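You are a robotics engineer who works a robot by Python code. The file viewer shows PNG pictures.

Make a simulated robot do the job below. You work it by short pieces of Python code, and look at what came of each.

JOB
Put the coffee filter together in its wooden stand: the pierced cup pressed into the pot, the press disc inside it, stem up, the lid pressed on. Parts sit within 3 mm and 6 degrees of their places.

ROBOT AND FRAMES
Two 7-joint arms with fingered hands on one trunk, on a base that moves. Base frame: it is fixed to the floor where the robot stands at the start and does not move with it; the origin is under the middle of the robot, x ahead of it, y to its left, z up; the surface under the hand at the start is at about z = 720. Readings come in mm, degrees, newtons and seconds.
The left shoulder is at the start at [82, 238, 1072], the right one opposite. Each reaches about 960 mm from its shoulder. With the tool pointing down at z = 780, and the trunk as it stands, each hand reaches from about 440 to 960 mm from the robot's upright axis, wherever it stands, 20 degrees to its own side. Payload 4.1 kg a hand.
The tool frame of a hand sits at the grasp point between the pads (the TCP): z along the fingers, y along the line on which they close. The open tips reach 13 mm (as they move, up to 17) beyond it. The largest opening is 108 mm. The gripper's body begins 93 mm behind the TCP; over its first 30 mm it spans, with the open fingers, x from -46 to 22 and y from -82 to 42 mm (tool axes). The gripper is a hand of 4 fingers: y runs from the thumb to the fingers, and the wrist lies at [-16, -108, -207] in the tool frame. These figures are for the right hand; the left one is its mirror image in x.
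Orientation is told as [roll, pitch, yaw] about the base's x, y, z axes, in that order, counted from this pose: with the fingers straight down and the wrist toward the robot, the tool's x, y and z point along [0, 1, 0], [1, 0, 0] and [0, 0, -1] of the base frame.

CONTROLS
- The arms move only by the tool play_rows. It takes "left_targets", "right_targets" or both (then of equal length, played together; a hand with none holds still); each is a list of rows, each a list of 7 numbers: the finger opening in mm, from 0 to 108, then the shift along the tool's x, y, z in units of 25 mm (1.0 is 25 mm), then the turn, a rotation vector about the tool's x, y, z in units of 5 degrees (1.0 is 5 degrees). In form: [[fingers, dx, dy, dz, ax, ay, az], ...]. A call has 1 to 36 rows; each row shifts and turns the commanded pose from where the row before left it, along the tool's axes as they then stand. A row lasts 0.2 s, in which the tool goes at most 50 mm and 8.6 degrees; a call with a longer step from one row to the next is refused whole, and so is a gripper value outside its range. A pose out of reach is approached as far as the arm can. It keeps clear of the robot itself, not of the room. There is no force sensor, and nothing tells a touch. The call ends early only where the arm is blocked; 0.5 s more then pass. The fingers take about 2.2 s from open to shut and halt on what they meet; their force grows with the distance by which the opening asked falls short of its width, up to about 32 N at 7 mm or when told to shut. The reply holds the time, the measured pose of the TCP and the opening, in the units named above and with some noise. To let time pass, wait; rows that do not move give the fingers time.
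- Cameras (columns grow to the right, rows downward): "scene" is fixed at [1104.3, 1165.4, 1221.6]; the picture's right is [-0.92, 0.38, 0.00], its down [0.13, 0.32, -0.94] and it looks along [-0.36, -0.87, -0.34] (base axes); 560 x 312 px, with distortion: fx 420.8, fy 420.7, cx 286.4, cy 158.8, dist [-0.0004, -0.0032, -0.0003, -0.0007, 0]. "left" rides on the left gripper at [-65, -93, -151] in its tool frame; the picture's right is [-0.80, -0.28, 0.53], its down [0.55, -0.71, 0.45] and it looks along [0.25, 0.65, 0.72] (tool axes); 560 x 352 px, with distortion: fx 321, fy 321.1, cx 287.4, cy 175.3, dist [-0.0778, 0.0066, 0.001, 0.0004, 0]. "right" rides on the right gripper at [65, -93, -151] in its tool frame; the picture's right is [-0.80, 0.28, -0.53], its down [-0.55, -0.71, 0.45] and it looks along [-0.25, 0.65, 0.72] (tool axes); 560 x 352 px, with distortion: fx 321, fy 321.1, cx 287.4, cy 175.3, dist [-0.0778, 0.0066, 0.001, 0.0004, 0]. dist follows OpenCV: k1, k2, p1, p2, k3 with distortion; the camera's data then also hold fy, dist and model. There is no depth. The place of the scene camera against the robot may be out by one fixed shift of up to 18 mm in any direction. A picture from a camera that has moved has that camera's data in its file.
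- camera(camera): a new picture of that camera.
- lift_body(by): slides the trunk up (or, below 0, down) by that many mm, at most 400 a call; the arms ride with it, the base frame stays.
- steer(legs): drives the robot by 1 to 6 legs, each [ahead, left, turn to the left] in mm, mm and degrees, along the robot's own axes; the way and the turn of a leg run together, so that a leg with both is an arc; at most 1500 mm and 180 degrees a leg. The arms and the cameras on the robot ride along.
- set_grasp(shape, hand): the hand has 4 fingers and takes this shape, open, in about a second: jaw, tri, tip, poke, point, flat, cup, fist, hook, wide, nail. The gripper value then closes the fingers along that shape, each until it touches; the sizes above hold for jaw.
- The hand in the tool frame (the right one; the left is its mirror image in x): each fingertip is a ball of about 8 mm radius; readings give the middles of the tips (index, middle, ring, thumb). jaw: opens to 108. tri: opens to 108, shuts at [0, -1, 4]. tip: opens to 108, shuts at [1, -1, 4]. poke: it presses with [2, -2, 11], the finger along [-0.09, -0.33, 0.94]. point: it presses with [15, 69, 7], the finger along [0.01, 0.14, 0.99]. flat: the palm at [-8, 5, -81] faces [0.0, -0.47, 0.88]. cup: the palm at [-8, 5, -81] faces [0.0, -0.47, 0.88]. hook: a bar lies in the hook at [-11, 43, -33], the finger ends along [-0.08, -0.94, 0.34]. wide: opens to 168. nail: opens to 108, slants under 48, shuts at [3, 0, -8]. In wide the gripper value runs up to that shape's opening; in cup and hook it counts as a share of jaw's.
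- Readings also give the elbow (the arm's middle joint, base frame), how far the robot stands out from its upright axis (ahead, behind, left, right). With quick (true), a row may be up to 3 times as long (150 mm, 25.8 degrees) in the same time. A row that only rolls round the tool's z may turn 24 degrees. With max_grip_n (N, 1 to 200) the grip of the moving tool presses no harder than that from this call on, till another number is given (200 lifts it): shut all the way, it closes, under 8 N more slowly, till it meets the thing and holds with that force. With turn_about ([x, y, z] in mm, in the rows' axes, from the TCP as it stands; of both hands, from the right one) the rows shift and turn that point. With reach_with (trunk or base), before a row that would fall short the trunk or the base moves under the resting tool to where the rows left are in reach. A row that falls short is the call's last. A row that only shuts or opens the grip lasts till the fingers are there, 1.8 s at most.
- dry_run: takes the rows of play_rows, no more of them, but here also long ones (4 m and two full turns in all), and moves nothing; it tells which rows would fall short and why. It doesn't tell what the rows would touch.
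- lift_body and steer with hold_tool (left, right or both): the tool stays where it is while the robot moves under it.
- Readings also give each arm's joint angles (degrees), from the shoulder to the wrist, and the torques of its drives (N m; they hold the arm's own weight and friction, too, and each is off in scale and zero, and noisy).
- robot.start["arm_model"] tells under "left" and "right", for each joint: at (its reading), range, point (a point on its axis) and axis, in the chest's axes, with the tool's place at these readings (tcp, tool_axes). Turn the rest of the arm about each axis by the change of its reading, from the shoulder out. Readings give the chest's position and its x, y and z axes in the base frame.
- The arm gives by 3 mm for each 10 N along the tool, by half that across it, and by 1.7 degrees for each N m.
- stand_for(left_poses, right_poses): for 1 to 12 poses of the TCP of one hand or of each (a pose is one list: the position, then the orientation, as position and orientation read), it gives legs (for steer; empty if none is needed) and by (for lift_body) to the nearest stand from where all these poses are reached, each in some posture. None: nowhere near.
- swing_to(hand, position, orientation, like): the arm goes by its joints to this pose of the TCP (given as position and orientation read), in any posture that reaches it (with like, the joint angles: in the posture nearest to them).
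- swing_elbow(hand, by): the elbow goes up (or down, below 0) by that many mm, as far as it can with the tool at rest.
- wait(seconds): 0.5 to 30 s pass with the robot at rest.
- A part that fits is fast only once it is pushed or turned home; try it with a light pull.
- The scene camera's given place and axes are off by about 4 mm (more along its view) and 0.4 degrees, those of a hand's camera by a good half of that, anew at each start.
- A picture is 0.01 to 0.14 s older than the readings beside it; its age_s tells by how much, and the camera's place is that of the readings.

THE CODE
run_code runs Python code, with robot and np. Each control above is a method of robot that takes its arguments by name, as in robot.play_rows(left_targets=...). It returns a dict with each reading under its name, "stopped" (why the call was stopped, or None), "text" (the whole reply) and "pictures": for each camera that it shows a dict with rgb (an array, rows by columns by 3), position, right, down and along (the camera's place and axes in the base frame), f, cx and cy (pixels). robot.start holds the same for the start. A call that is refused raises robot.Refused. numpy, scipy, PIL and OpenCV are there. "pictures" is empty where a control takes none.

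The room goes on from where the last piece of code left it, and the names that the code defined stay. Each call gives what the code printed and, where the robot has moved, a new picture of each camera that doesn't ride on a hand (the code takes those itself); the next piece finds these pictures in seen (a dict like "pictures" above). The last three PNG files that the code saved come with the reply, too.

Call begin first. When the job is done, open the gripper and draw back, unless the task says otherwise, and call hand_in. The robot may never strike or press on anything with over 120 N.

Request:
begin()

```text
The code runs in /workdir/runs/start0.
t: 0.0
left_position: [550.7, 341.6, 964.0]
left_orientation: [0.0, 0.1, 0.0]
left_opening: 107.6
left_shape: jaw
left_fingertips: [[-9.0, 60.5, 3.8], [10.7, 62.1, 4.0], [28.3, 61.8, -0.2], [7.3, -60.8, 1.8]]
left_joint angles: [34.8, 64.6, -8.1, 135.7, 61.4, -102.6, 53.4]
left_joint torques: [16.6, 14.27, 6.81, 1.75, -1.54, 0.41, -0.04]
left_elbow: [260.3, 565.4, 965.7]
right_position: [655.4, -158.5, 984.6]
right_orientation: [0.0, 0.1, 0.0]
right_opening: 107.5
right_shape: jaw
right_fingertips: [[9.1, 61.3, 3.5], [-9.9, 62.2, 4.1], [-27.7, 62.2, 0.2], [-7.3, -61.1, 1.9]]
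right_joint angles: [81.9, 58.7, -54.7, 98.6, -113.0, 85.3, -124.4]
right_joint torques: [24.95, 8.82, 10.51, -0.25, 0.04, -0.44, 0.11]
right_elbow: [398.0, -467.8, 1131.2]
trunk travel left (down, up): [-575.0, 365.0]
robot x, y, heading: [3.3, 0.9, -0.0]
stands out: [737.0, 289.0, 646.0, 541.0]
chest position: [3.8, 0.0, 1068.9]
chest axes: [[1.0, 0.0, -0.004], [0.0, 1.0, -0.0006], [0.004, 0.0006, 1.0]]
at 0 s; pictures: scene
```

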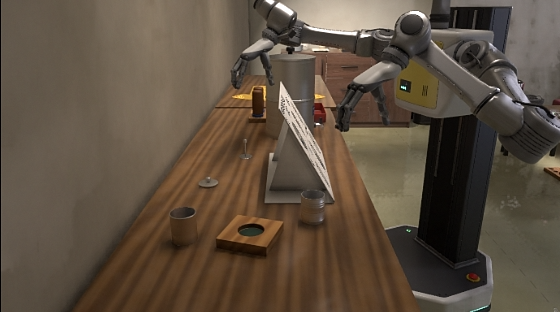

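```python
from PIL import Image
import cv2
print(robot.start.keys())
print(robot.start['arm_model'])
def save(p,name,s=2):
    im=Image.fromarray(p['rgb']); im=im.resize((im.width*s,im.height*s),Image.LANCZOS); im.save(name)
for c in ['scene','left','right']:
    r=robot.camera(camera=c)
    p=r['pictures'][c]
    print({k:v for k,v in p.items() if k!='rgb'})
    save(p,c+'.png',3 if c=='scene' else 2)
```

```text
dict_keys(['stopped', 'text', 't', 'left_position', 'left_orientation', 'left_opening', 'left_shape', 'left_fingertips', 'left_joint angles', 'left_joint torques', 'left_elbow', 'right_position', 'right_orientation', 'right_opening', 'right_shape', 'right_fingertips', 'right_joint angles', 'right_joint torques', 'right_elbow', 'trunk travel left (down, up)', 'robot x, y, heading', 'stands out', 'chest position', 'chest axes', 'pictures', 'arm_model'])
{'left': {'at': [34.84, 64.62, -8.06, 135.7, 61.36, -102.6, 53.41], 'range': [[-66.0, 170.0], [-23.0, 147.0], [-147.0, 147.0], [2.0, 144.0], [-164.0, 164.0], [-115.0, 115.0], [-172.0, 172.0]], 'point': [[65.7, 165.0, 0.7], [78.1, 237.4, 4.5], [122.7, 337.1, -31.2], [254.0, 562.4, -100.8], [317.1, 493.4, -42.2], [432.7, 356.3, 107.6], [466.1, 356.4, 63.9]], 'axis': [[0.0012, -0.9552, -0.2961], [0.8186, -0.1692, 0.549], [-0.3877, -0.8679, 0.3107], [0.3049, -0.4388, -0.8453], [-0.3301, 0.7838, -0.526], [-0.6378, -0.596, -0.4878], [-0.6071, -0.0007, 0.7946]], 'slides': [False, False, False, False, False, False, False], 'tcp': [542.3, 340.3, -98.6], 'tool_axes': [[-0.0003, 1.0, 0.0007], [1.0, 0.0003, 0.0066], [0.0066, 0.0007, -1.0]]}, 'right': {'at': [81.91, 58.67, -54.69, 98.62, -112.98, 85.34, -124.45], 'range': [[-66.0, 170.0], [-23.0, 147.0], [-147.0, 147.0], [2.0, 144.0], [-164.0, 164.0], [-115.0, 115.0], [-172.0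, 172.0]], 'point': [[65.7, -166.3, 0.5], [87.2, -234.4, 18.4], [172.3, -310.6, 29.6], [390.4, -465.6, 65.1], [469.0, -396.0, 98.9], [537.9, -174.6, 128.7], [571.3, -174.6, 85.1]], 'axis': [[-0.0012, -0.9555, 0.2949], [-0.137, -0.292, -0.9466], [0.7414, -0.664, 0.0975], [-0.268, -0.1597, 0.9501], [0.4972, 0.8218, 0.2783], [-0.6552, 0.5659, -0.5006], [0.6074, 0.0005, -0.7944]], 'slides': [False, False, False, False, False, False, False], 'tcp': [647.6, -158.3, -77.4], 'tool_axes': [[-0.0001, 1.0, 0.0006], [1.0, 0.0001, 0.007], [0.007, 0.0006, -1.0]]}}
{'position': array([1104.3, 1165.4, 1221.6]), 'right': array([-0.9245,  0.3811,  0.    ]), 'down': array([ 0.1315,  0.3189, -0.9386]), 'along': array([-0.3577, -0.8678, -0.345 ]), 'f': 420.8, 'cx': 286.4, 'cy': 158.8, 'fy': 420.7, 'dist': array([-0.0004, -0.0032, -0.0003, -0.0007,  0.    ]), 'model': 'radial', 'age_s': 0.129}
{'position': array([ 457.6,  276.4, 1115.7]), 'right': array([-0.2837, -0.7984, -0.5311]), 'down': array([-0.7068,  0.5484, -0.4468]), 'along': array([ 0.648 ,  0.2486, -0.7199]), 'f': 321.0, 'cx': 287.4, 'cy': 175.3, 'fy': 321.1, 'dist': array([-0.0778,  0.0066,  0.001 ,  0.0004,  0.    ]), 'model': 'radial', 'age_s': 0.141}
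{'position': array([ 561.6,  -92.8, 1137.7]), 'right': array([ 0.2833, -0.798 ,  0.5319]), 'down': array([-0.7056, -0.5491, -0.448 ]), 'along': array([ 0.6495, -0.2483, -0.7186]), 'f': 321.0, 'cx': 287.4, 'cy': 175.3, 'fy': 321.1, 'dist': array([-0.0778,  0.0066,  0.001 ,  0.0004,  0.    ]), 'model': 'radial', 'age_s': 0.112}
at 0 s; pictures: scene.png, left.png, right.png
```

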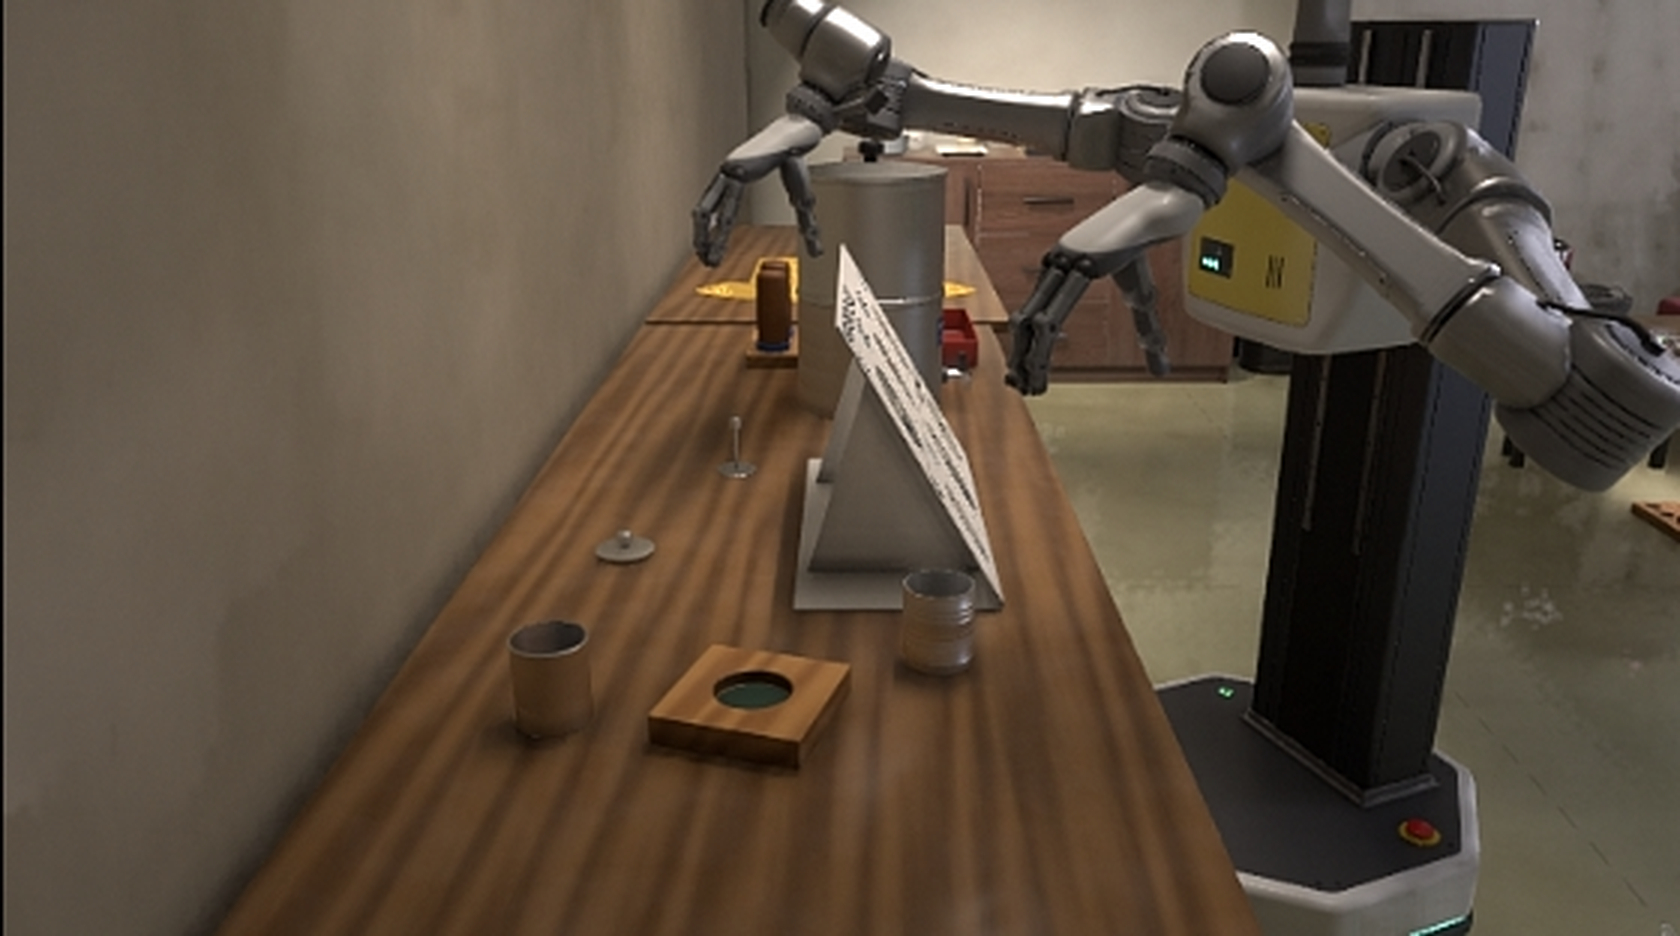

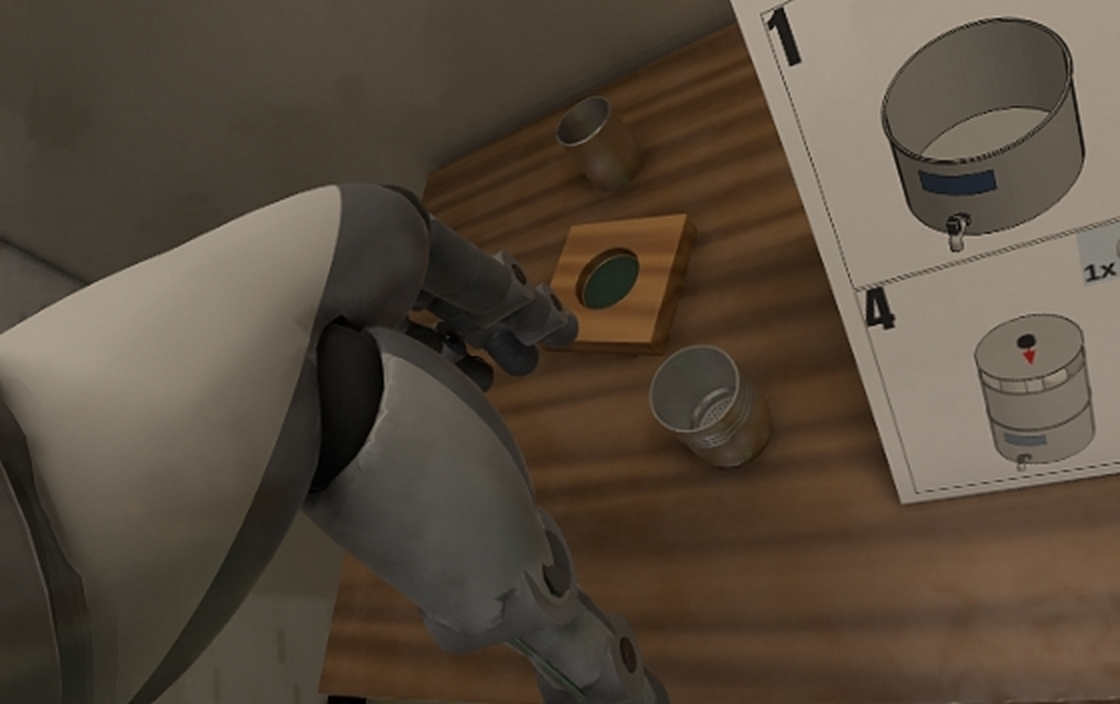

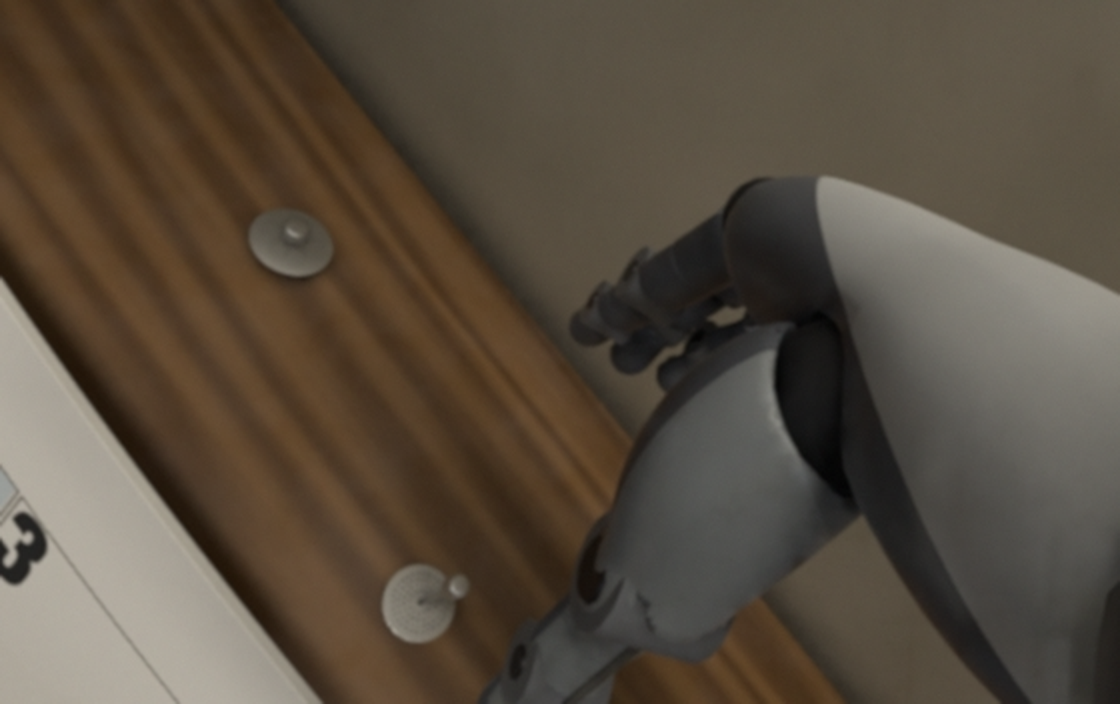

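```python
from scipy.spatial.transform import Rotation as Rot
R0=np.array([[0,1,0],[1,0,0],[0,0,-1.]]).T
def ori2R(o): return Rot.from_euler('xyz',o,degrees=True).as_matrix()@R0
def R2ori(R): return Rot.from_matrix(R@R0.T).as_euler('xyz',degrees=True)
def K(p): return np.array([[p['f'],0,p['cx']],[0,p.get('fy',p['f']),p['cy']],[0,0,1.]])
def CR(p):
    M=np.array([p['right'],p['down'],p['along']]).T
    u,s,vt=np.linalg.svd(M); return u@vt
def ray(p,u,v):
    x=cv2.undistortPointsIter(np.array([[[u,v]]],float),K(p),np.array(p['dist'],float),None,None,(3,50,1e-9))[0,0]
    d=CR(p)@np.array([x[0],x[1],1]); return np.array(p['position']),d/np.linalg.norm(d)
def onz(p,u,v,z):
    o,d=ray(p,u,v); return o+d*(z-o[2])/d[2]
def proj(p,P):
    P=np.atleast_2d(np.array(P,float)); c=(P-p['position'])@CR(p)
    return cv2.projectPoints(c,np.zeros(3),np.zeros(3),K(p),np.array(p['dist'],float))[0][:,0]
def tri(obs):
    A=np.zeros((3,3));b=np.zeros(3)
    for p,u,v in obs:
        o,d=ray(p,u,v);M=np.eye(3)-np.outer(d,d);A+=M;b+=M@o
    X=np.linalg.solve(A,b)
    return X,[np.round(proj(p,X)[0]-[u,v],1) for p,u,v in obs]
def cam(c): return robot.camera(camera=c)['pictures'][c]
np.set_printoptions(precision=1,suppress=True)
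S0=cam('scene');L0=cam('left');Rr0=cam('right')
def s3(x): return (x+.5)/3-.5
def s2(x): return (x+.5)/2-.5
print('lid knob',tri([(S0,s3(625),s3(536)),(Rr0,s2(295),s2(232))]))
print('disc knob',tri([(S0,s3(736),s3(423)),(Rr0,s2(459),s2(586))]))
print('disc ctr',tri([(S0,s3(736),s3(469)),(Rr0,s2(419),s2(603))]))
print('pot top',tri([(S0,s3(549),s3(638)),(L0,s2(583),s2(121))]))
print('cup top',tri([(S0,s3(938),s3(584)),(L0,s2(694),s2(389))]))
print('stand',tri([(S0,s3(754),s3(689)),(L0,s2(607),s2(278))]))
for u,v in [(795,608),(1003,608),(808,460),(1210,690+150),(1040,500),(400,690),(600,400)]: print(u,v,onz(S0,s3(u),s3(v),720))
print('card corner', onz(L0,s2(902),s2(502),722))
```

```text
lid knob (array([874.7,   4.6, 730.3]), [array([1.4, 0.8]), array([ 2.8, -1.8])])
disc knob (array([ 693. , -210.8,  763.7]), [array([0.9, 0.4]), array([ 2.3, -1.9])])
disc ctr (array([ 692.9, -209. ,  705.5]), [array([1.6, 0.6]), array([ 3.8, -3.2])])
pot top (array([996.1, 299. , 781.7]), [array([0.9, 1.1]), array([-0.3, -1.8])])
cup top (array([683.1, 325.8, 781.3]), [array([2.4, 1.2]), array([ 0.1, -5.2])])
stand (array([853.4, 354.5, 736.2]), [array([1.6, 1.3]), array([-0.1, -2.8])])
795 608 [768.1 196.  720. ]
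1003 608 [595.2 267.3 720. ]
808 460 [ 618.9 -176.   720. ]
1210 840 [634.1 618.5 720. ]
1040 500 [429.   45.5 720. ]
400 690 [1105.6  215.3  720. ]
600 400 [ 798.4 -520.1  720. ]
card corner [575.3 263.7 722. ]
at 0 s; pictures: none, as the robot has not moved
```

```python
th=np.radians(-21.6)
A=np.array([np.cos(th),np.sin(th),0]);Lv=np.array([-np.sin(th),np.cos(th),0])
def al(P): return np.array([P@A,P@Lv,P[2]])
def fromal(a,l,z): return A*a+Lv*l+np.array([0,0,z])
def onl(p,u,v,l):
    o,d=ray(p,u,v); return o+d*(l-o@Lv)/(d@Lv)
print(al(onl(S0,s3(836),s3(325),465)),al(onl(S0,s3(842),s3(245),63)))
for u,v in [(795,608),(1003,608),(808,460),(1210,840),(1040,500),(400,690),(600,400),(800,400),(940,400),(870,420),(648,322),(1005,322)]: print(u,v,al(onz(S0,s3(u),s3(v),712)))
print(al(onl(S0,s3(870),s3(145),-200)),al(onl(S0,s3(805),s3(175),-200)),al(onl(S0,s3(947),s3(175),-200)))
im=Image.fromarray(S0['rgb']).crop((150,120,350,270)).resize((1600,1200),Image.BICUBIC);im.save('a.png')
im=Image.fromarray(L0['rgb']).crop((250,30,410,250)).resize((960,1320),Image.BICUBIC);im.save('b.png')
```

```text
[603.4 465.  979.4] [598.3  63.  976.4]
795 608 [642.7 448.6 712. ]
1003 608 [452.8 451.3 712. ]
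808 460 [640.9  41.5 712. ]
1210 840 [358.1 797.7 712. ]
1040 500 [378.7 179.7 712. ]
400 690 [954.3 593.1 712. ]
600 400 [ 939.1 -216.4  712. ]
800 400 [ 658.4 -212.6  712. ]
940 400 [ 461.8 -209.9  712. ]
870 420 [ 562.1 -118.4  712. ]
648 322 [ 940.4 -693.9  712. ]
1005 322 [ 312.4 -685.5  712. ]
[ 561.2 -200.  1061. ] [ 646.3 -200.  1022.9] [ 460.1 -200.  1022.6]
at 0 s; pictures: a.png, b.png
```

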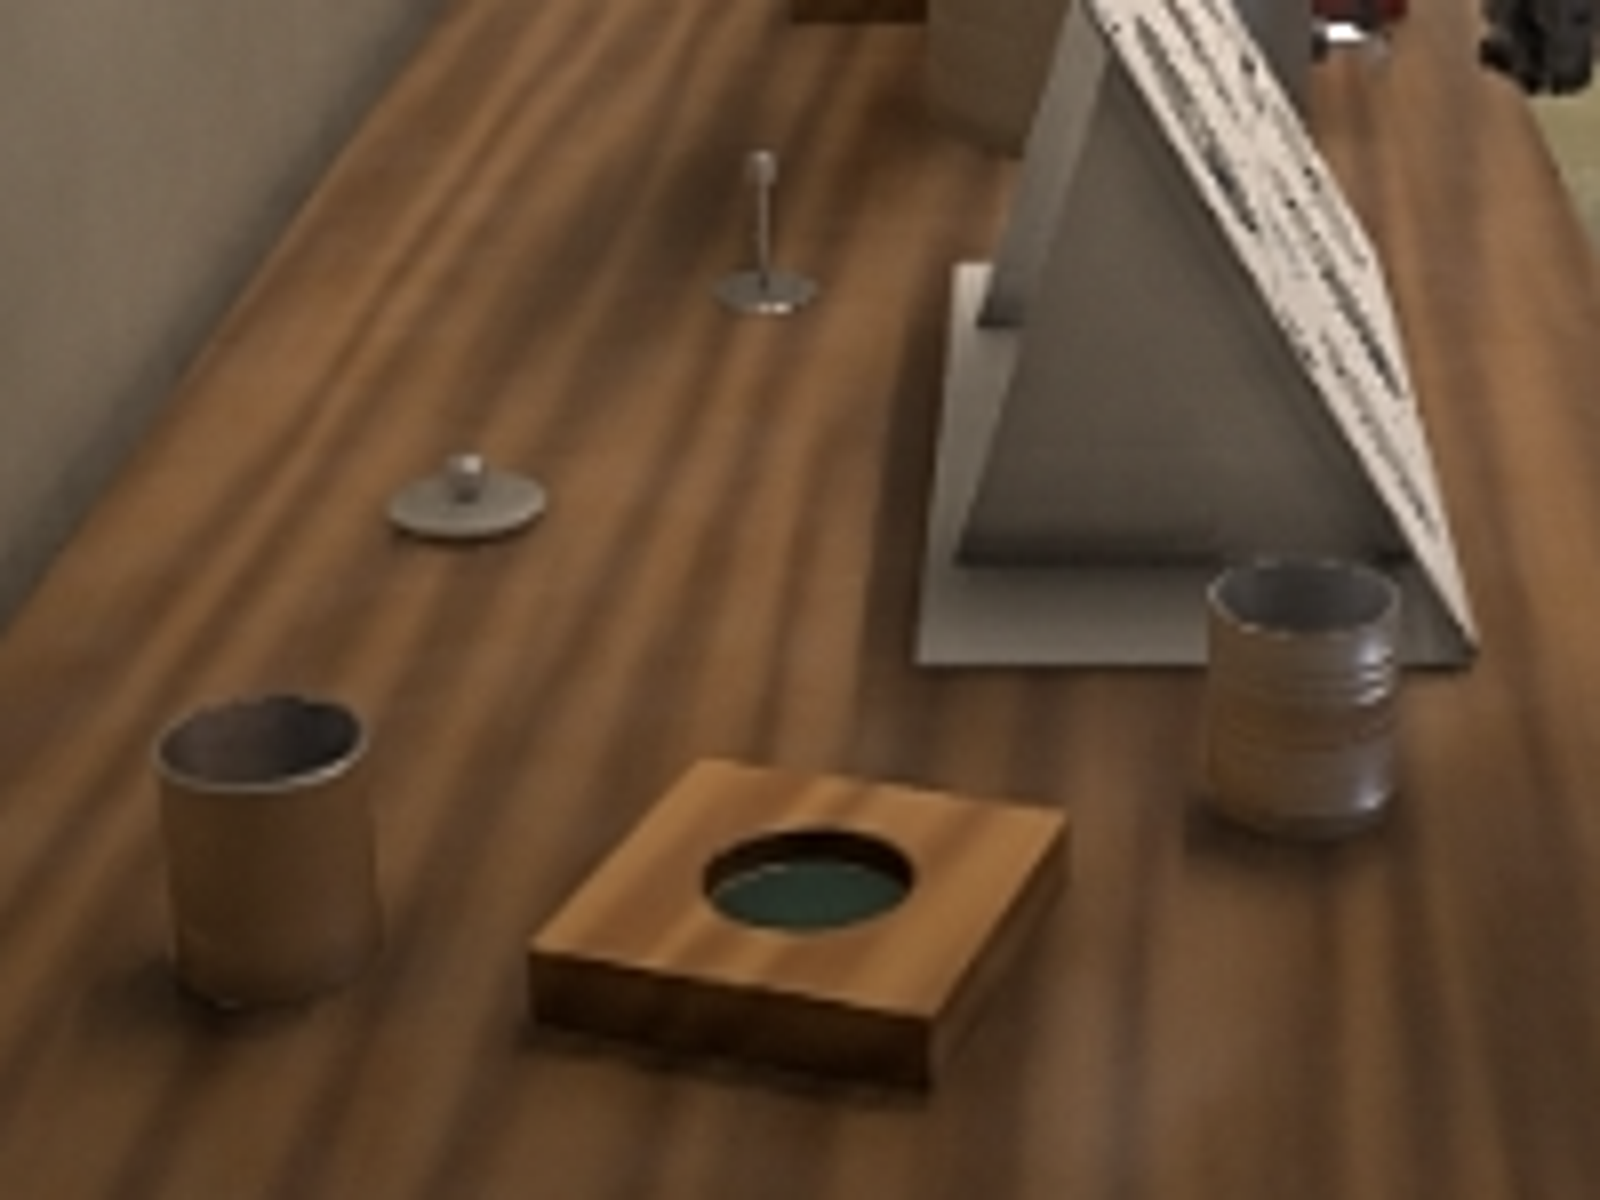

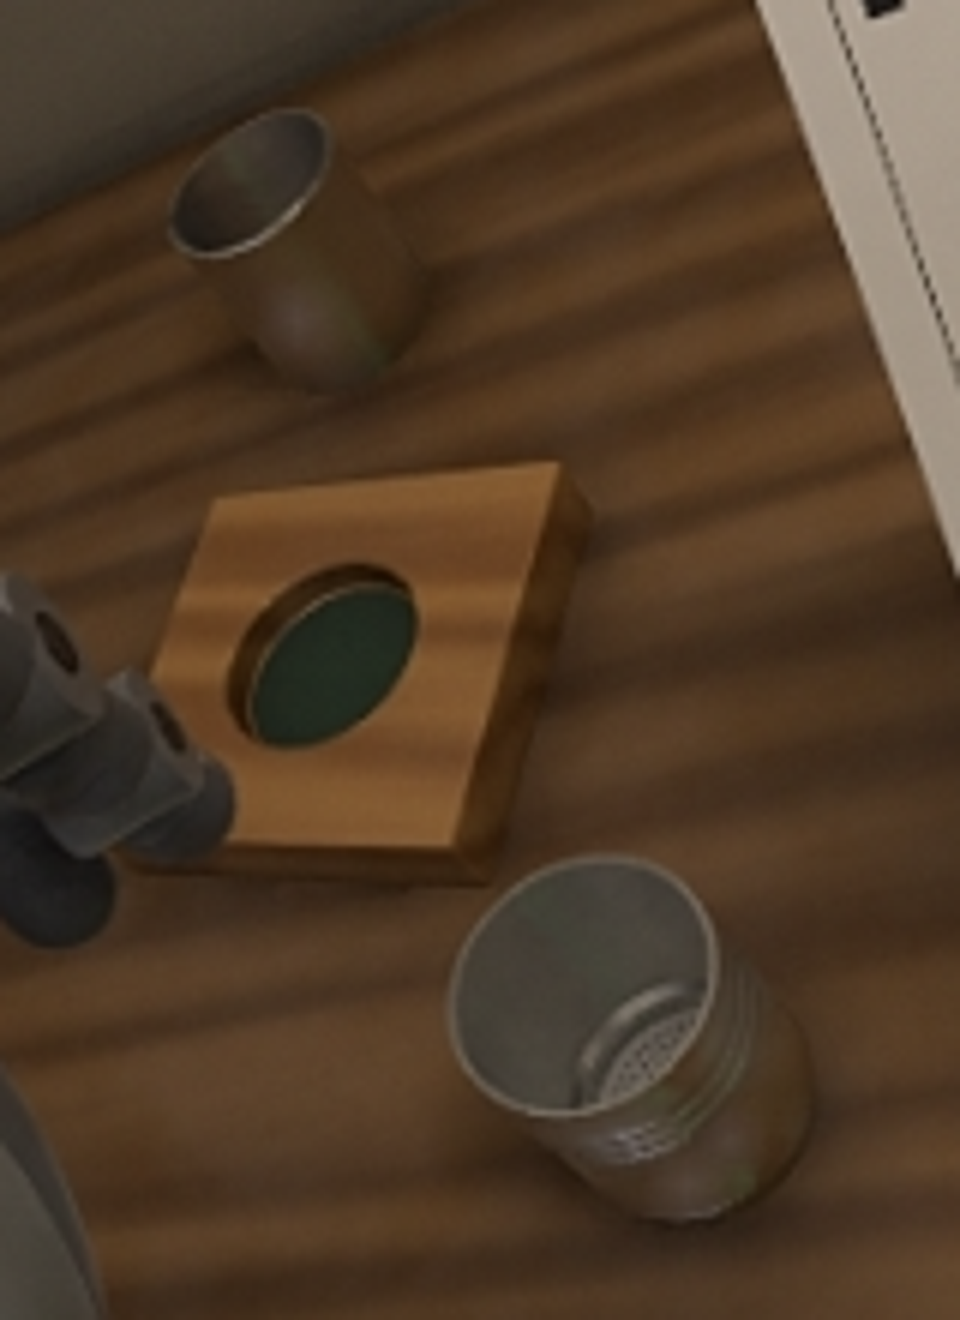

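```python
ST={}
def upd(r):
    ST.update({k:v for k,v in r.items() if k not in('pictures',)}); 
    if r.get('stopped'): print('STOPPED',r['stopped'])
    return r
def pose(h='left'): return np.array(ST[h+'_position'],float),ori2R(ST[h+'_orientation'])
def show(h='left'):
    print(h,np.array(ST[h+'_position']),'al',al(np.array(ST[h+'_position'])),ST[h+'_orientation'],'open',ST[h+'_opening'],'q',ST[h+'_joint angles'],'elb',al(np.array(ST[h+'_elbow'])),'base',ST['robot x, y, heading'],'chest',ST['chest position'])
GR={'left':108,'right':108}
def mkrows(p0,R0_,p1,R1,g,smm=30,sdeg=6,n=None):
    rv=Rot.from_matrix(R0_.T@R1).as_rotvec(degrees=True)
    if n is None: n=int(max(1,np.ceil(np.linalg.norm(p1-p0)/smm),np.ceil(np.linalg.norm(rv)/sdeg)))
    rows=[];R=R0_.copy()
    for i in range(n):
        d=R.T@(p1-p0)/n
        rows.append([float(g)]+list(map(float,d/25))+list(map(float,rv/n/5)))
        R=R@Rot.from_rotvec(rv/n,degrees=True).as_matrix()
    return rows
def play(rows,h='left',**kw):
    for i in range(0,len(rows),36):
        r=upd(robot.play_rows(**{h+'_targets':rows[i:i+36]},**kw))
        if r['stopped']: break
    return r
def goto(p,o=None,h='left',g=None,smm=30,sdeg=6,dry=False,**kw):
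    p0,Rc=pose(h); R1=Rc if o is None else (ori2R(o) if np.ndim(o)==1 else o)
    if g is None: g=GR[h]
    rows=mkrows(p0,Rc,np.array(p,float),R1,g,smm,sdeg)
    if dry:
        r=robot.dry_run(**{h+'_targets':rows[:36]}); print(r['text']); return r
    GR[h]=g
    return play(rows,h,**kw)
r=upd(robot.lift_body(by=200)); print(r['text'])
```

```text
t: 3.1
left_position: [550.8, 341.6, 1162.3]
left_orientation: [-0.1, 0.2, 0.0]
left_opening: 107.6
left_shape: jaw
left_fingertips: [[-9.0, 60.5, 3.8], [10.7, 62.1, 4.0], [28.3, 61.8, -0.2], [7.3, -60.8, 1.8]]
left_joint angles: [34.6, 64.5, -8.1, 135.7, 61.1, -102.5, 53.4]
left_joint torques: [16.81, 14.17, 7.41, 1.25, -1.47, 0.29, 0.07]
left_elbow: [257.0, 566.1, 1165.8]
right_position: [655.7, -157.5, 1183.6]
right_orientation: [-0.1, 0.1, 0.0]
right_opening: 107.5
right_shape: jaw
right_fingertips: [[9.1, 61.3, 3.5], [-9.9, 62.2, 4.1], [-27.7, 62.2, 0.2], [-7.3, -61.1, 1.9]]
right_joint angles: [81.5, 58.6, -54.5, 98.7, -113.2, 85.4, -124.5]
right_joint torques: [25.59, 9.43, 10.84, -0.04, 0.17, -0.34, 0.08]
right_elbow: [395.5, -464.0, 1330.9]
trunk travel left (down, up): [-775.0, 165.0]
robot x, y, heading: [3.3, 0.9, -0.0]
stands out: [738.0, 289.0, 646.0, 541.0]
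chest position: [4.7, 0.5, 1269.7]
chest axes: [[1.0, 0.0, -0.0042], [0.0, 1.0, -0.0006], [0.0042, 0.0006, 1.0]]
at 3 s; pictures: scene
```

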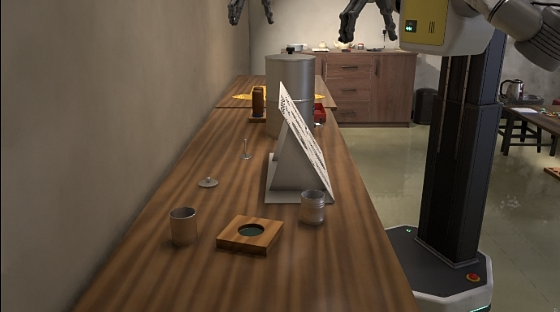

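```python
r=upd(robot.steer(legs=[[0,0,-21.6],[10,400,0]])); print(r['text'])
save(cam('left'),'left.png'); save(cam('right'),'right.png')
```

```text
t: 7.2
left_position: [792.1, 488.3, 1163.9]
left_orientation: [-0.1, 0.1, -21.4]
left_opening: 107.6
left_shape: jaw
left_fingertips: [[-9.0, 60.5, 3.8], [10.7, 62.1, 4.0], [28.3, 61.8, -0.2], [7.3, -60.8, 1.8]]
left_joint angles: [34.6, 64.6, -8.0, 135.7, 61.3, -102.5, 53.4]
left_joint torques: [16.28, 13.84, 6.78, 1.69, -1.56, 0.44, 0.01]
left_elbow: [601.9, 801.5, 1165.4]
right_position: [709.7, -14.3, 1185.9]
right_orientation: [-0.1, 0.1, -21.3]
right_opening: 107.5
right_shape: jaw
right_fingertips: [[9.1, 61.3, 3.5], [-9.9, 62.2, 4.1], [-27.7, 62.2, 0.2], [-7.3, -61.1, 1.9]]
right_joint angles: [81.6, 58.5, -54.4, 98.7, -113.2, 85.5, -124.5]
right_joint torques: [25.36, 8.88, 10.5, -0.43, 0.04, -0.37, 0.09]
right_elbow: [355.4, -206.5, 1332.5]
trunk travel left (down, up): [-776.0, 164.0]
robot x, y, heading: [155.6, 368.5, -21.6]
stands out: [738.0, 289.0, 647.0, 539.0]
chest position: [159.9, 367.9, 1269.5]
chest axes: [[0.9318, -0.3629, -0.0041], [0.3629, 0.9318, -0.0015], [0.0044, -0.0001, 1.0]]
at 7 s; pictures: scene, left.png, right.png
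```

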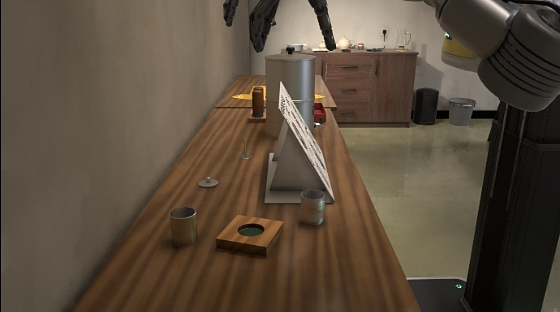

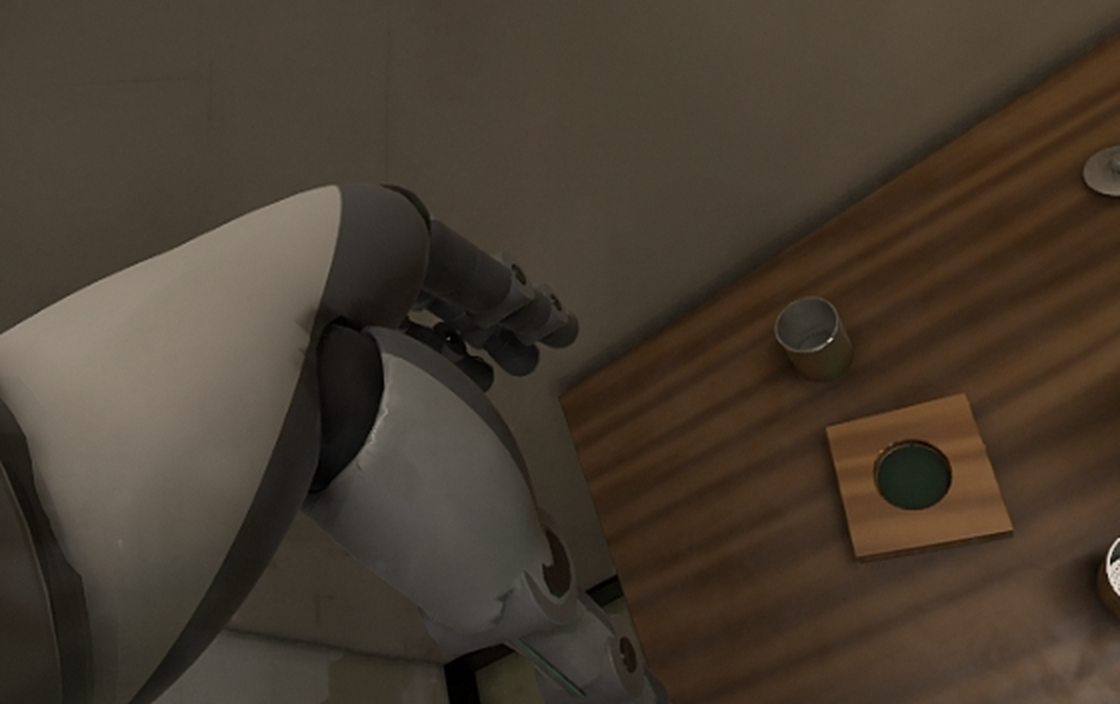

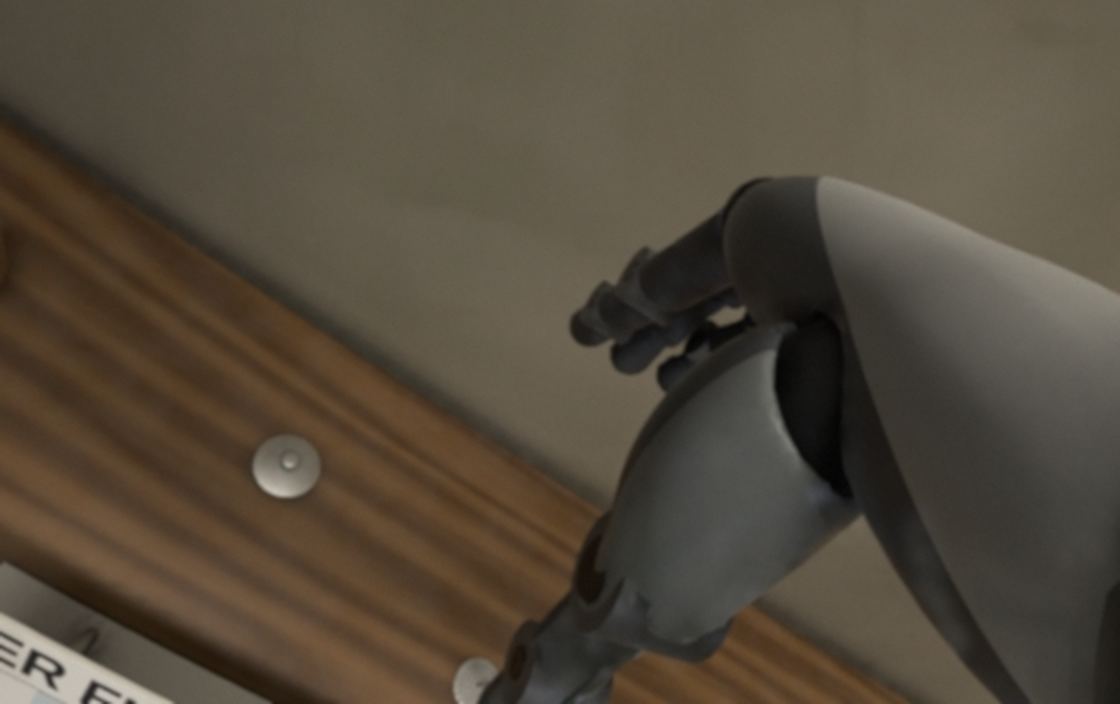

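```python
Y=-21.6
LV={}
LV['a']=cam('left')
goto(fromal(400,-20,1290),[0,0,Y],h='right',dry=True)
goto(fromal(400,-20,1290),[0,0,Y],h='right',smm=45); show('right')
goto(fromal(640,720,1100),[0,0,Y],smm=45); show()
upd(robot.lift_body(by=-100)); show(); show('right')
LV['b']=cam('left'); save(LV['b'],'b.png')
goto(fromal(700,720,900),[0,0,Y],smm=30); show()
LV['c']=cam('left'); save(LV['c'],'c.png')
```

```text
every row is in reach
right fingertips at the last pose, as now bent (base frame): [[423.0, -183.0, 1286.0], [417.0, -201.0, 1286.0], [410.0, -217.0, 1290.0], [303.0, -153.0, 1288.0]]
right [ 361.8 -169.9 1290. ] al [ 398.9  -24.8 1290. ] [0.2, -0.2, -21.5] open 107.5 q [69.3, 132.0, -52.7, 121.7, -65.7, 60.8, -163.6] elb [ -21.8 -158.8 1452.5] base [155.6, 368.4, -21.6] chest [157.9, 366.5, 1268.6]
left [ 861.   436.3 1100.4] al [ 639.9  722.6 1100.4] [0.0, 0.1, -21.4] open 108.0 q [39.0, 58.4, -23.4, 122.3, 49.1, -92.4, 49.8] elb [ 296.3  935.9 1143.6] base [155.5, 368.4, -21.6] chest [157.6, 366.4, 1270.8]
left [ 859.4  438.  1000.7] al [ 637.8  723.6 1000.7] [0.0, 0.1, -21.4] open 108.0 q [39.2, 58.8, -23.5, 122.3, 49.5, -92.3, 50.0] elb [ 300.1  934.3 1045. ] base [155.5, 368.4, -21.6] chest [157.5, 366.5, 1169.4]
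right [ 362.5 -170.4 1190. ] al [ 399.8  -25.  1190. ] [0.2, -0.2, -21.5] open 107.5 q [70.6, 131.6, -53.6, 122.0, -66.4, 61.4, -163.0] elb [ -19.1 -157.8 1347.5] base [155.5, 368.4, -21.6] chest [157.5, 366.5, 1169.4]
left [915.3 411.3 900.8] al [699.6 719.4 900.8] [0.1, -0.1, -21.8] open 108.0 q [37.5, 50.9, -31.3, 107.6, 39.3, -79.8, 44.4] elb [310.5 900.4 998.5] base [155.5, 368.4, -21.6] chest [157.5, 366.4, 1169.4]
at 15 s; pictures: scene, b.png, c.png
```

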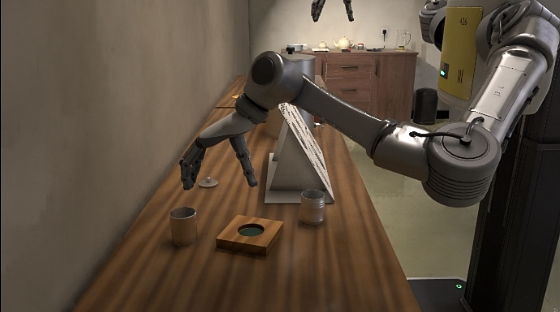

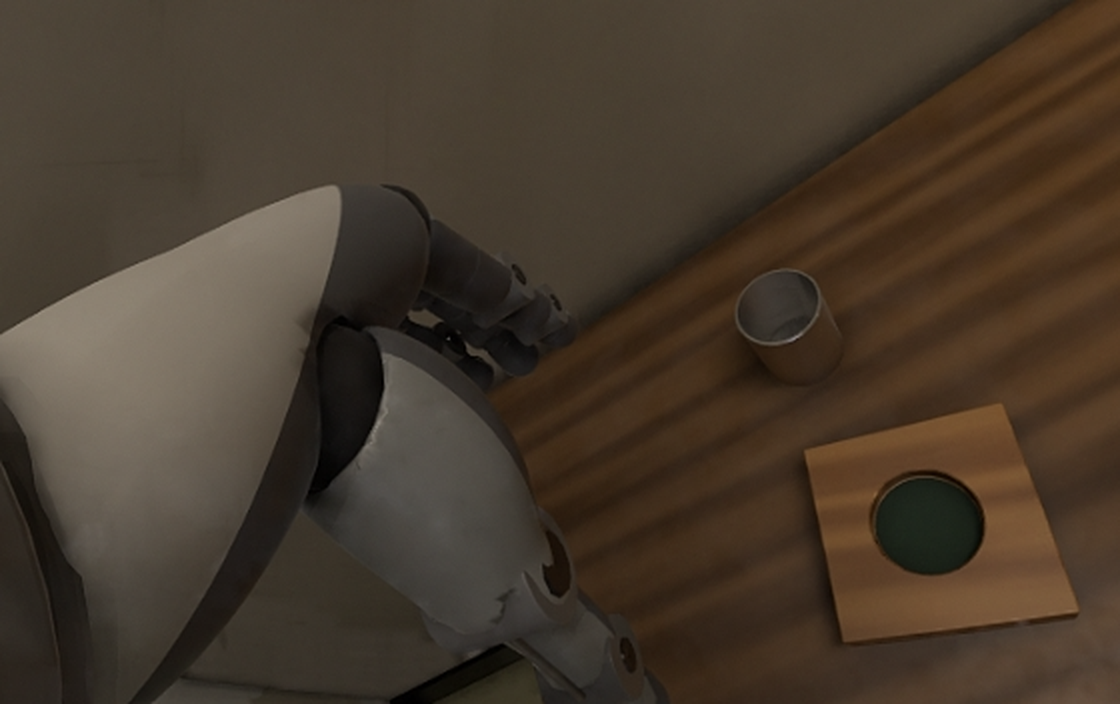

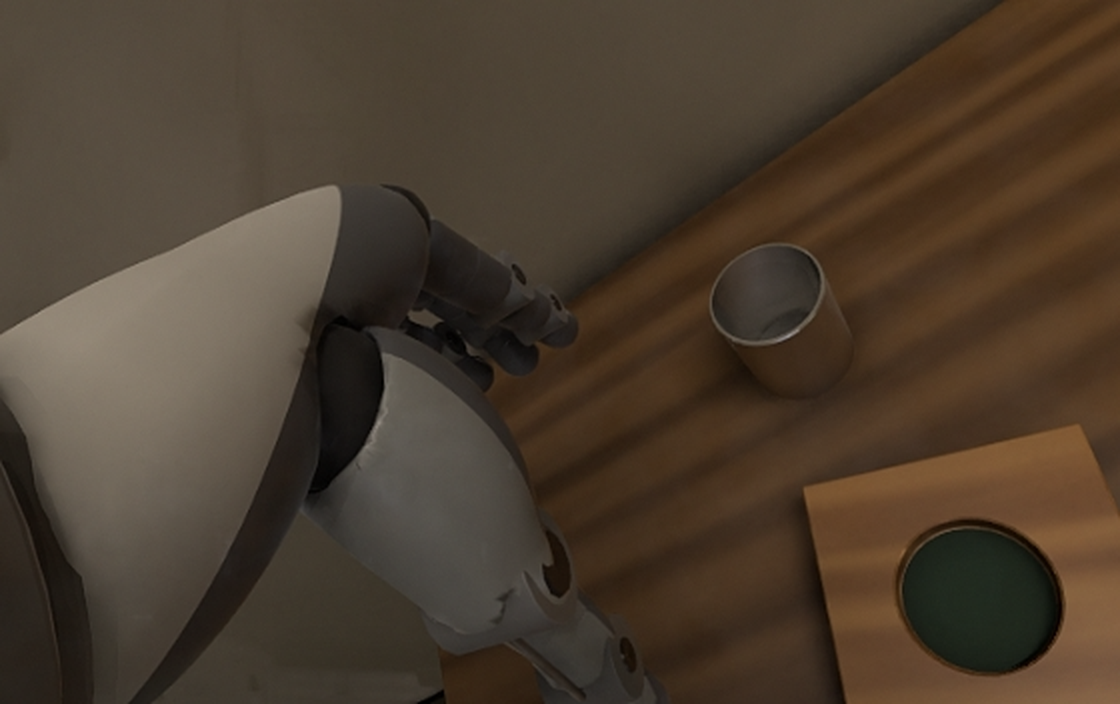

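```python
def snap(name,c='left',f=None):
    robot.wait(seconds=0.5)
    r=robot.camera(camera=c); upd(r); p=r['pictures'][c]
    if c!='scene': p['tp'],p['tR']=pose(c)
    LV[name]=p
    if f: save(p,f)
    return p
r=robot.camera(camera='left'); print(r.keys())
snap('c')
goto(fromal(630,660,860),[0,0,Y]); show(); snap('d',f='d.png')
goto(fromal(660,690,860),[0,0,Y-50]); show(); snap('e',f='e.png')
goto(fromal(760,680,860),[0,0,Y-30]); show(); snap('f',f='f.png')
```

```text
dict_keys(['stopped', 'text', 'taken', 'pictures'])
left [830.4 379.  859.6] al [632.6 658.1 859.6] [0.0, -0.3, -21.7] open 108.0 q [30.3, 47.4, -35.3, 119.9, 29.0, -84.7, 53.4] elb [277.8 888.2 957.5] base [155.5, 368.4, -21.6] chest [157.2, 366.2, 1169.4]
left [868.2 400.  859.2] al [660.  691.5 859.2] [-0.4, -0.1, -71.5] open 108.0 q [36.8, 58.1, -33.7, 104.8, 75.2, -63.1, -9.6] elb [ 289.   931.7 1031.1] base [155.5, 368.4, -21.6] chest [157.9, 366.4, 1169.4]
left [955.1 355.9 860.6] al [757.  682.5 860.6] [0.1, 0.5, -51.4] open 108.0 q [46.0, 47.6, -38.0, 89.1, 59.3, -63.6, 8.1] elb [ 353.4  872.8 1021.8] base [155.5, 368.4, -21.6] chest [157.8, 366.3, 1169.4]
at 22 s; pictures: scene, d.png, e.png, f.png
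```

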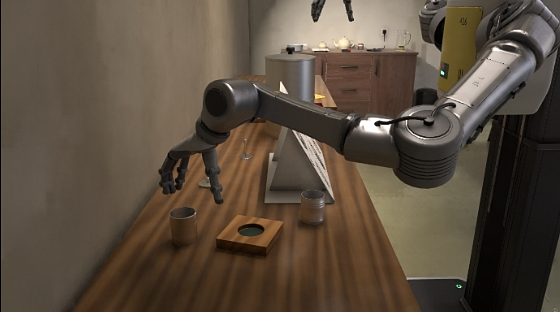

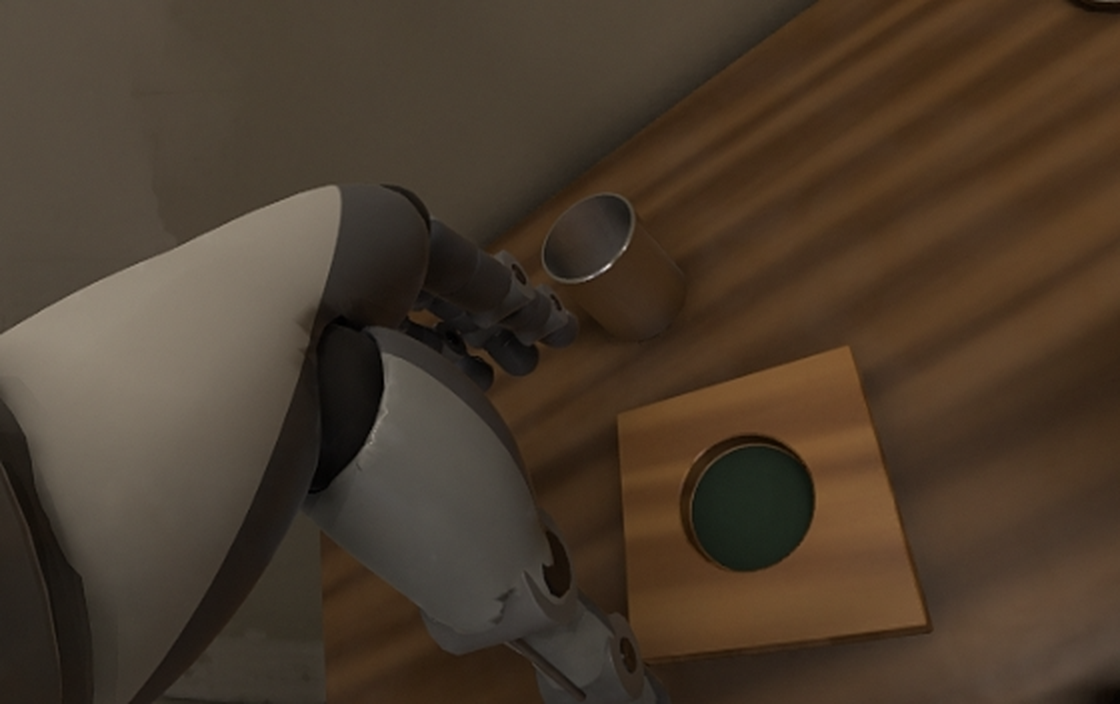

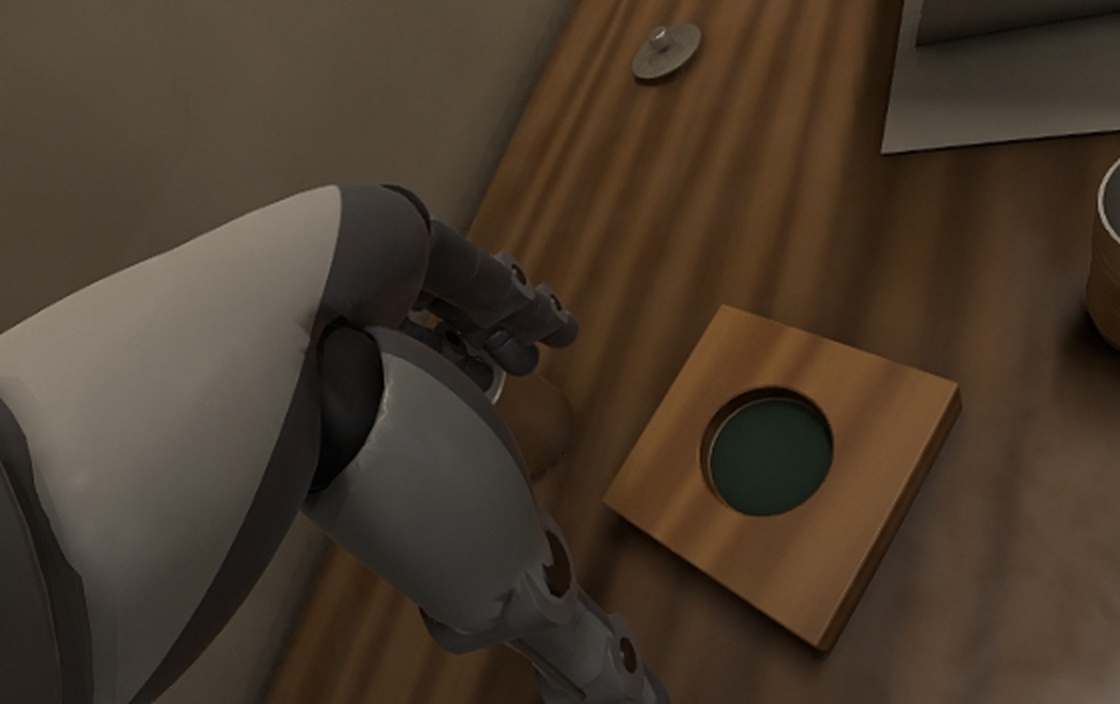

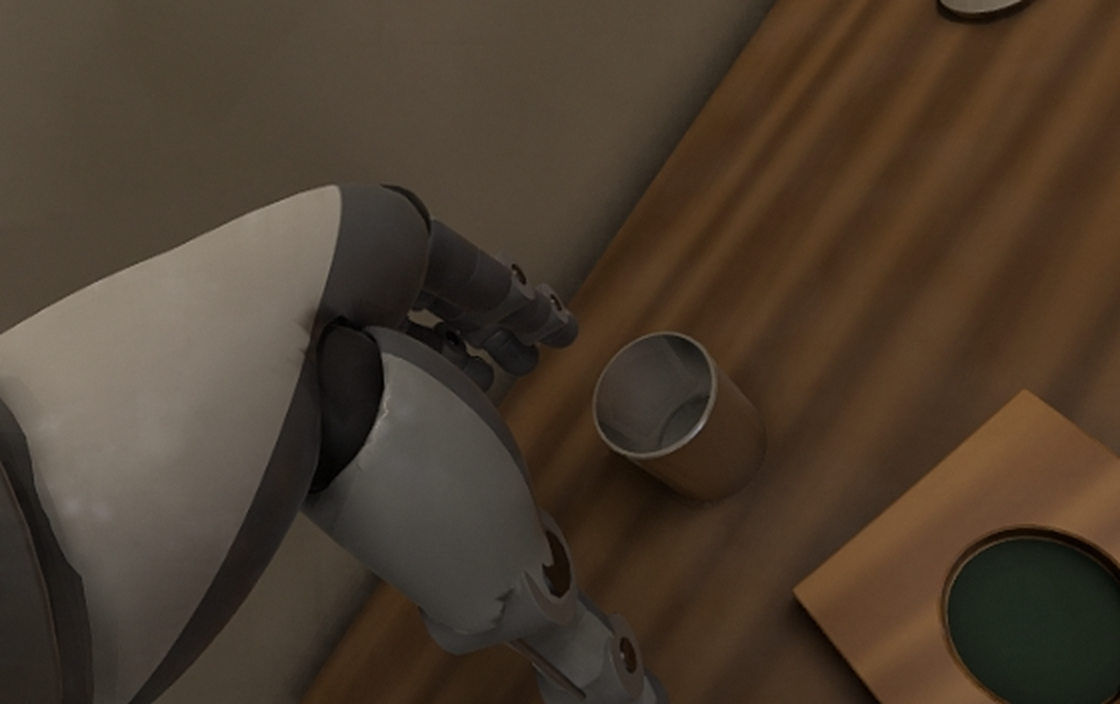

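```python
goto(fromal(560,680,870),[0,0,Y-40]); show(); snap('g',f='g.png')
goto(fromal(500,650,870),[0,0,Y-10]); show(); snap('h',f='h.png')
C={'FL':{'a':(826,427),'b':(804,450),'c':(803,488),'d':(617,414),'e':(604,500),'f':(794,591)},
'FR':{'a':(965,393),'b':(1002,404),'c':(1079,424),'d':(848,346),'e':(722,304),'f':(1024,389)},
'NR':{'a':(1013,533),'b':(1078,613),'d':(929,626),'e':(958,383)},
'NL':{'a':(855,557),'b':(842,641),'e':(819,646)}}
for k,d in C.items():
    X,res=tri([(LV[v],s2(u[0]),s2(u[1])) for v,u in d.items()]); print(k,X,al(X),res)
for k in 'cdefgh':
    p=LV[k]; print(k,p['tR'].T@(p['position']-p['tp']), np.round(Rot.from_matrix(p['tR'].T@CR(p)).as_rotvec(degrees=True),2).tolist())
```

```text
left [773.1 424.9 868. ] al [562.4 679.7 868. ] [0.2, -0.3, -61.8] open 108.0 q [24.0, 65.5, -30.7, 127.6, 59.9, -62.0, 15.5] elb [ 218.2  971.8 1028.3] base [155.5, 368.4, -21.6] chest [157.8, 365.8, 1169.5]
left [702.7 419.6 871.4] al [498.9 648.8 871.4] [0.0, -0.1, -31.4] open 108.0 q [17.8, 56.6, -34.0, 143.2, 29.1, -85.9, 55.0] elb [199.9 939.9 966.8] base [155.5, 368.4, -21.6] chest [157.8, 365.4, 1169.5]
FL [925.3 362.8 745.8] [726.8 678.  745.8] [array([ 0.9, -1.1]), array([1.2, 0.3]), array([0.3, 0.4]), array([-0.3,  0.5]), array([-1.1,  1.1]), array([-1.3,  1.6])]
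FR [849.9 272.8 745.7] [689.8 566.6 745.7] [array([ 0.3, -1.3]), array([ 0.4, -0.3]), array([0.4, 0.8]), array([-1.2,  0.2]), array([0.8, 0.4]), array([0.2, 1.6])]
NR [759.4 349.  744. ] [577.6 604.1 744. ] [array([ 0.7, -2.5]), array([1.5, 0.5]), array([-3. ,  0.5]), array([2.7, 2.7])]
NL [833.7 439.6 754.3] [613.3 715.6 754.3] [array([ 0.6, -1.5]), array([0.7, 1.7]), array([-0.9,  2.5])]
c [ -65.3  -92.8 -151.7] [-34.08, -48.14, -141.45]
d [ -64.4  -93.1 -153.3] [-34.2, -47.76, -141.26]
e [ -65.2  -93.8 -151.7] [-34.33, -48.1, -141.53]
f [ -65.8  -92.3 -150.2] [-34.39, -48.12, -141.23]
g [ -65.6  -92.6 -151.8] [-33.98, -47.75, -141.72]
h [ -64.3  -92.2 -150.5] [-34.16, -47.77, -141.25]
at 26 s; pictures: scene, g.png, h.png
```

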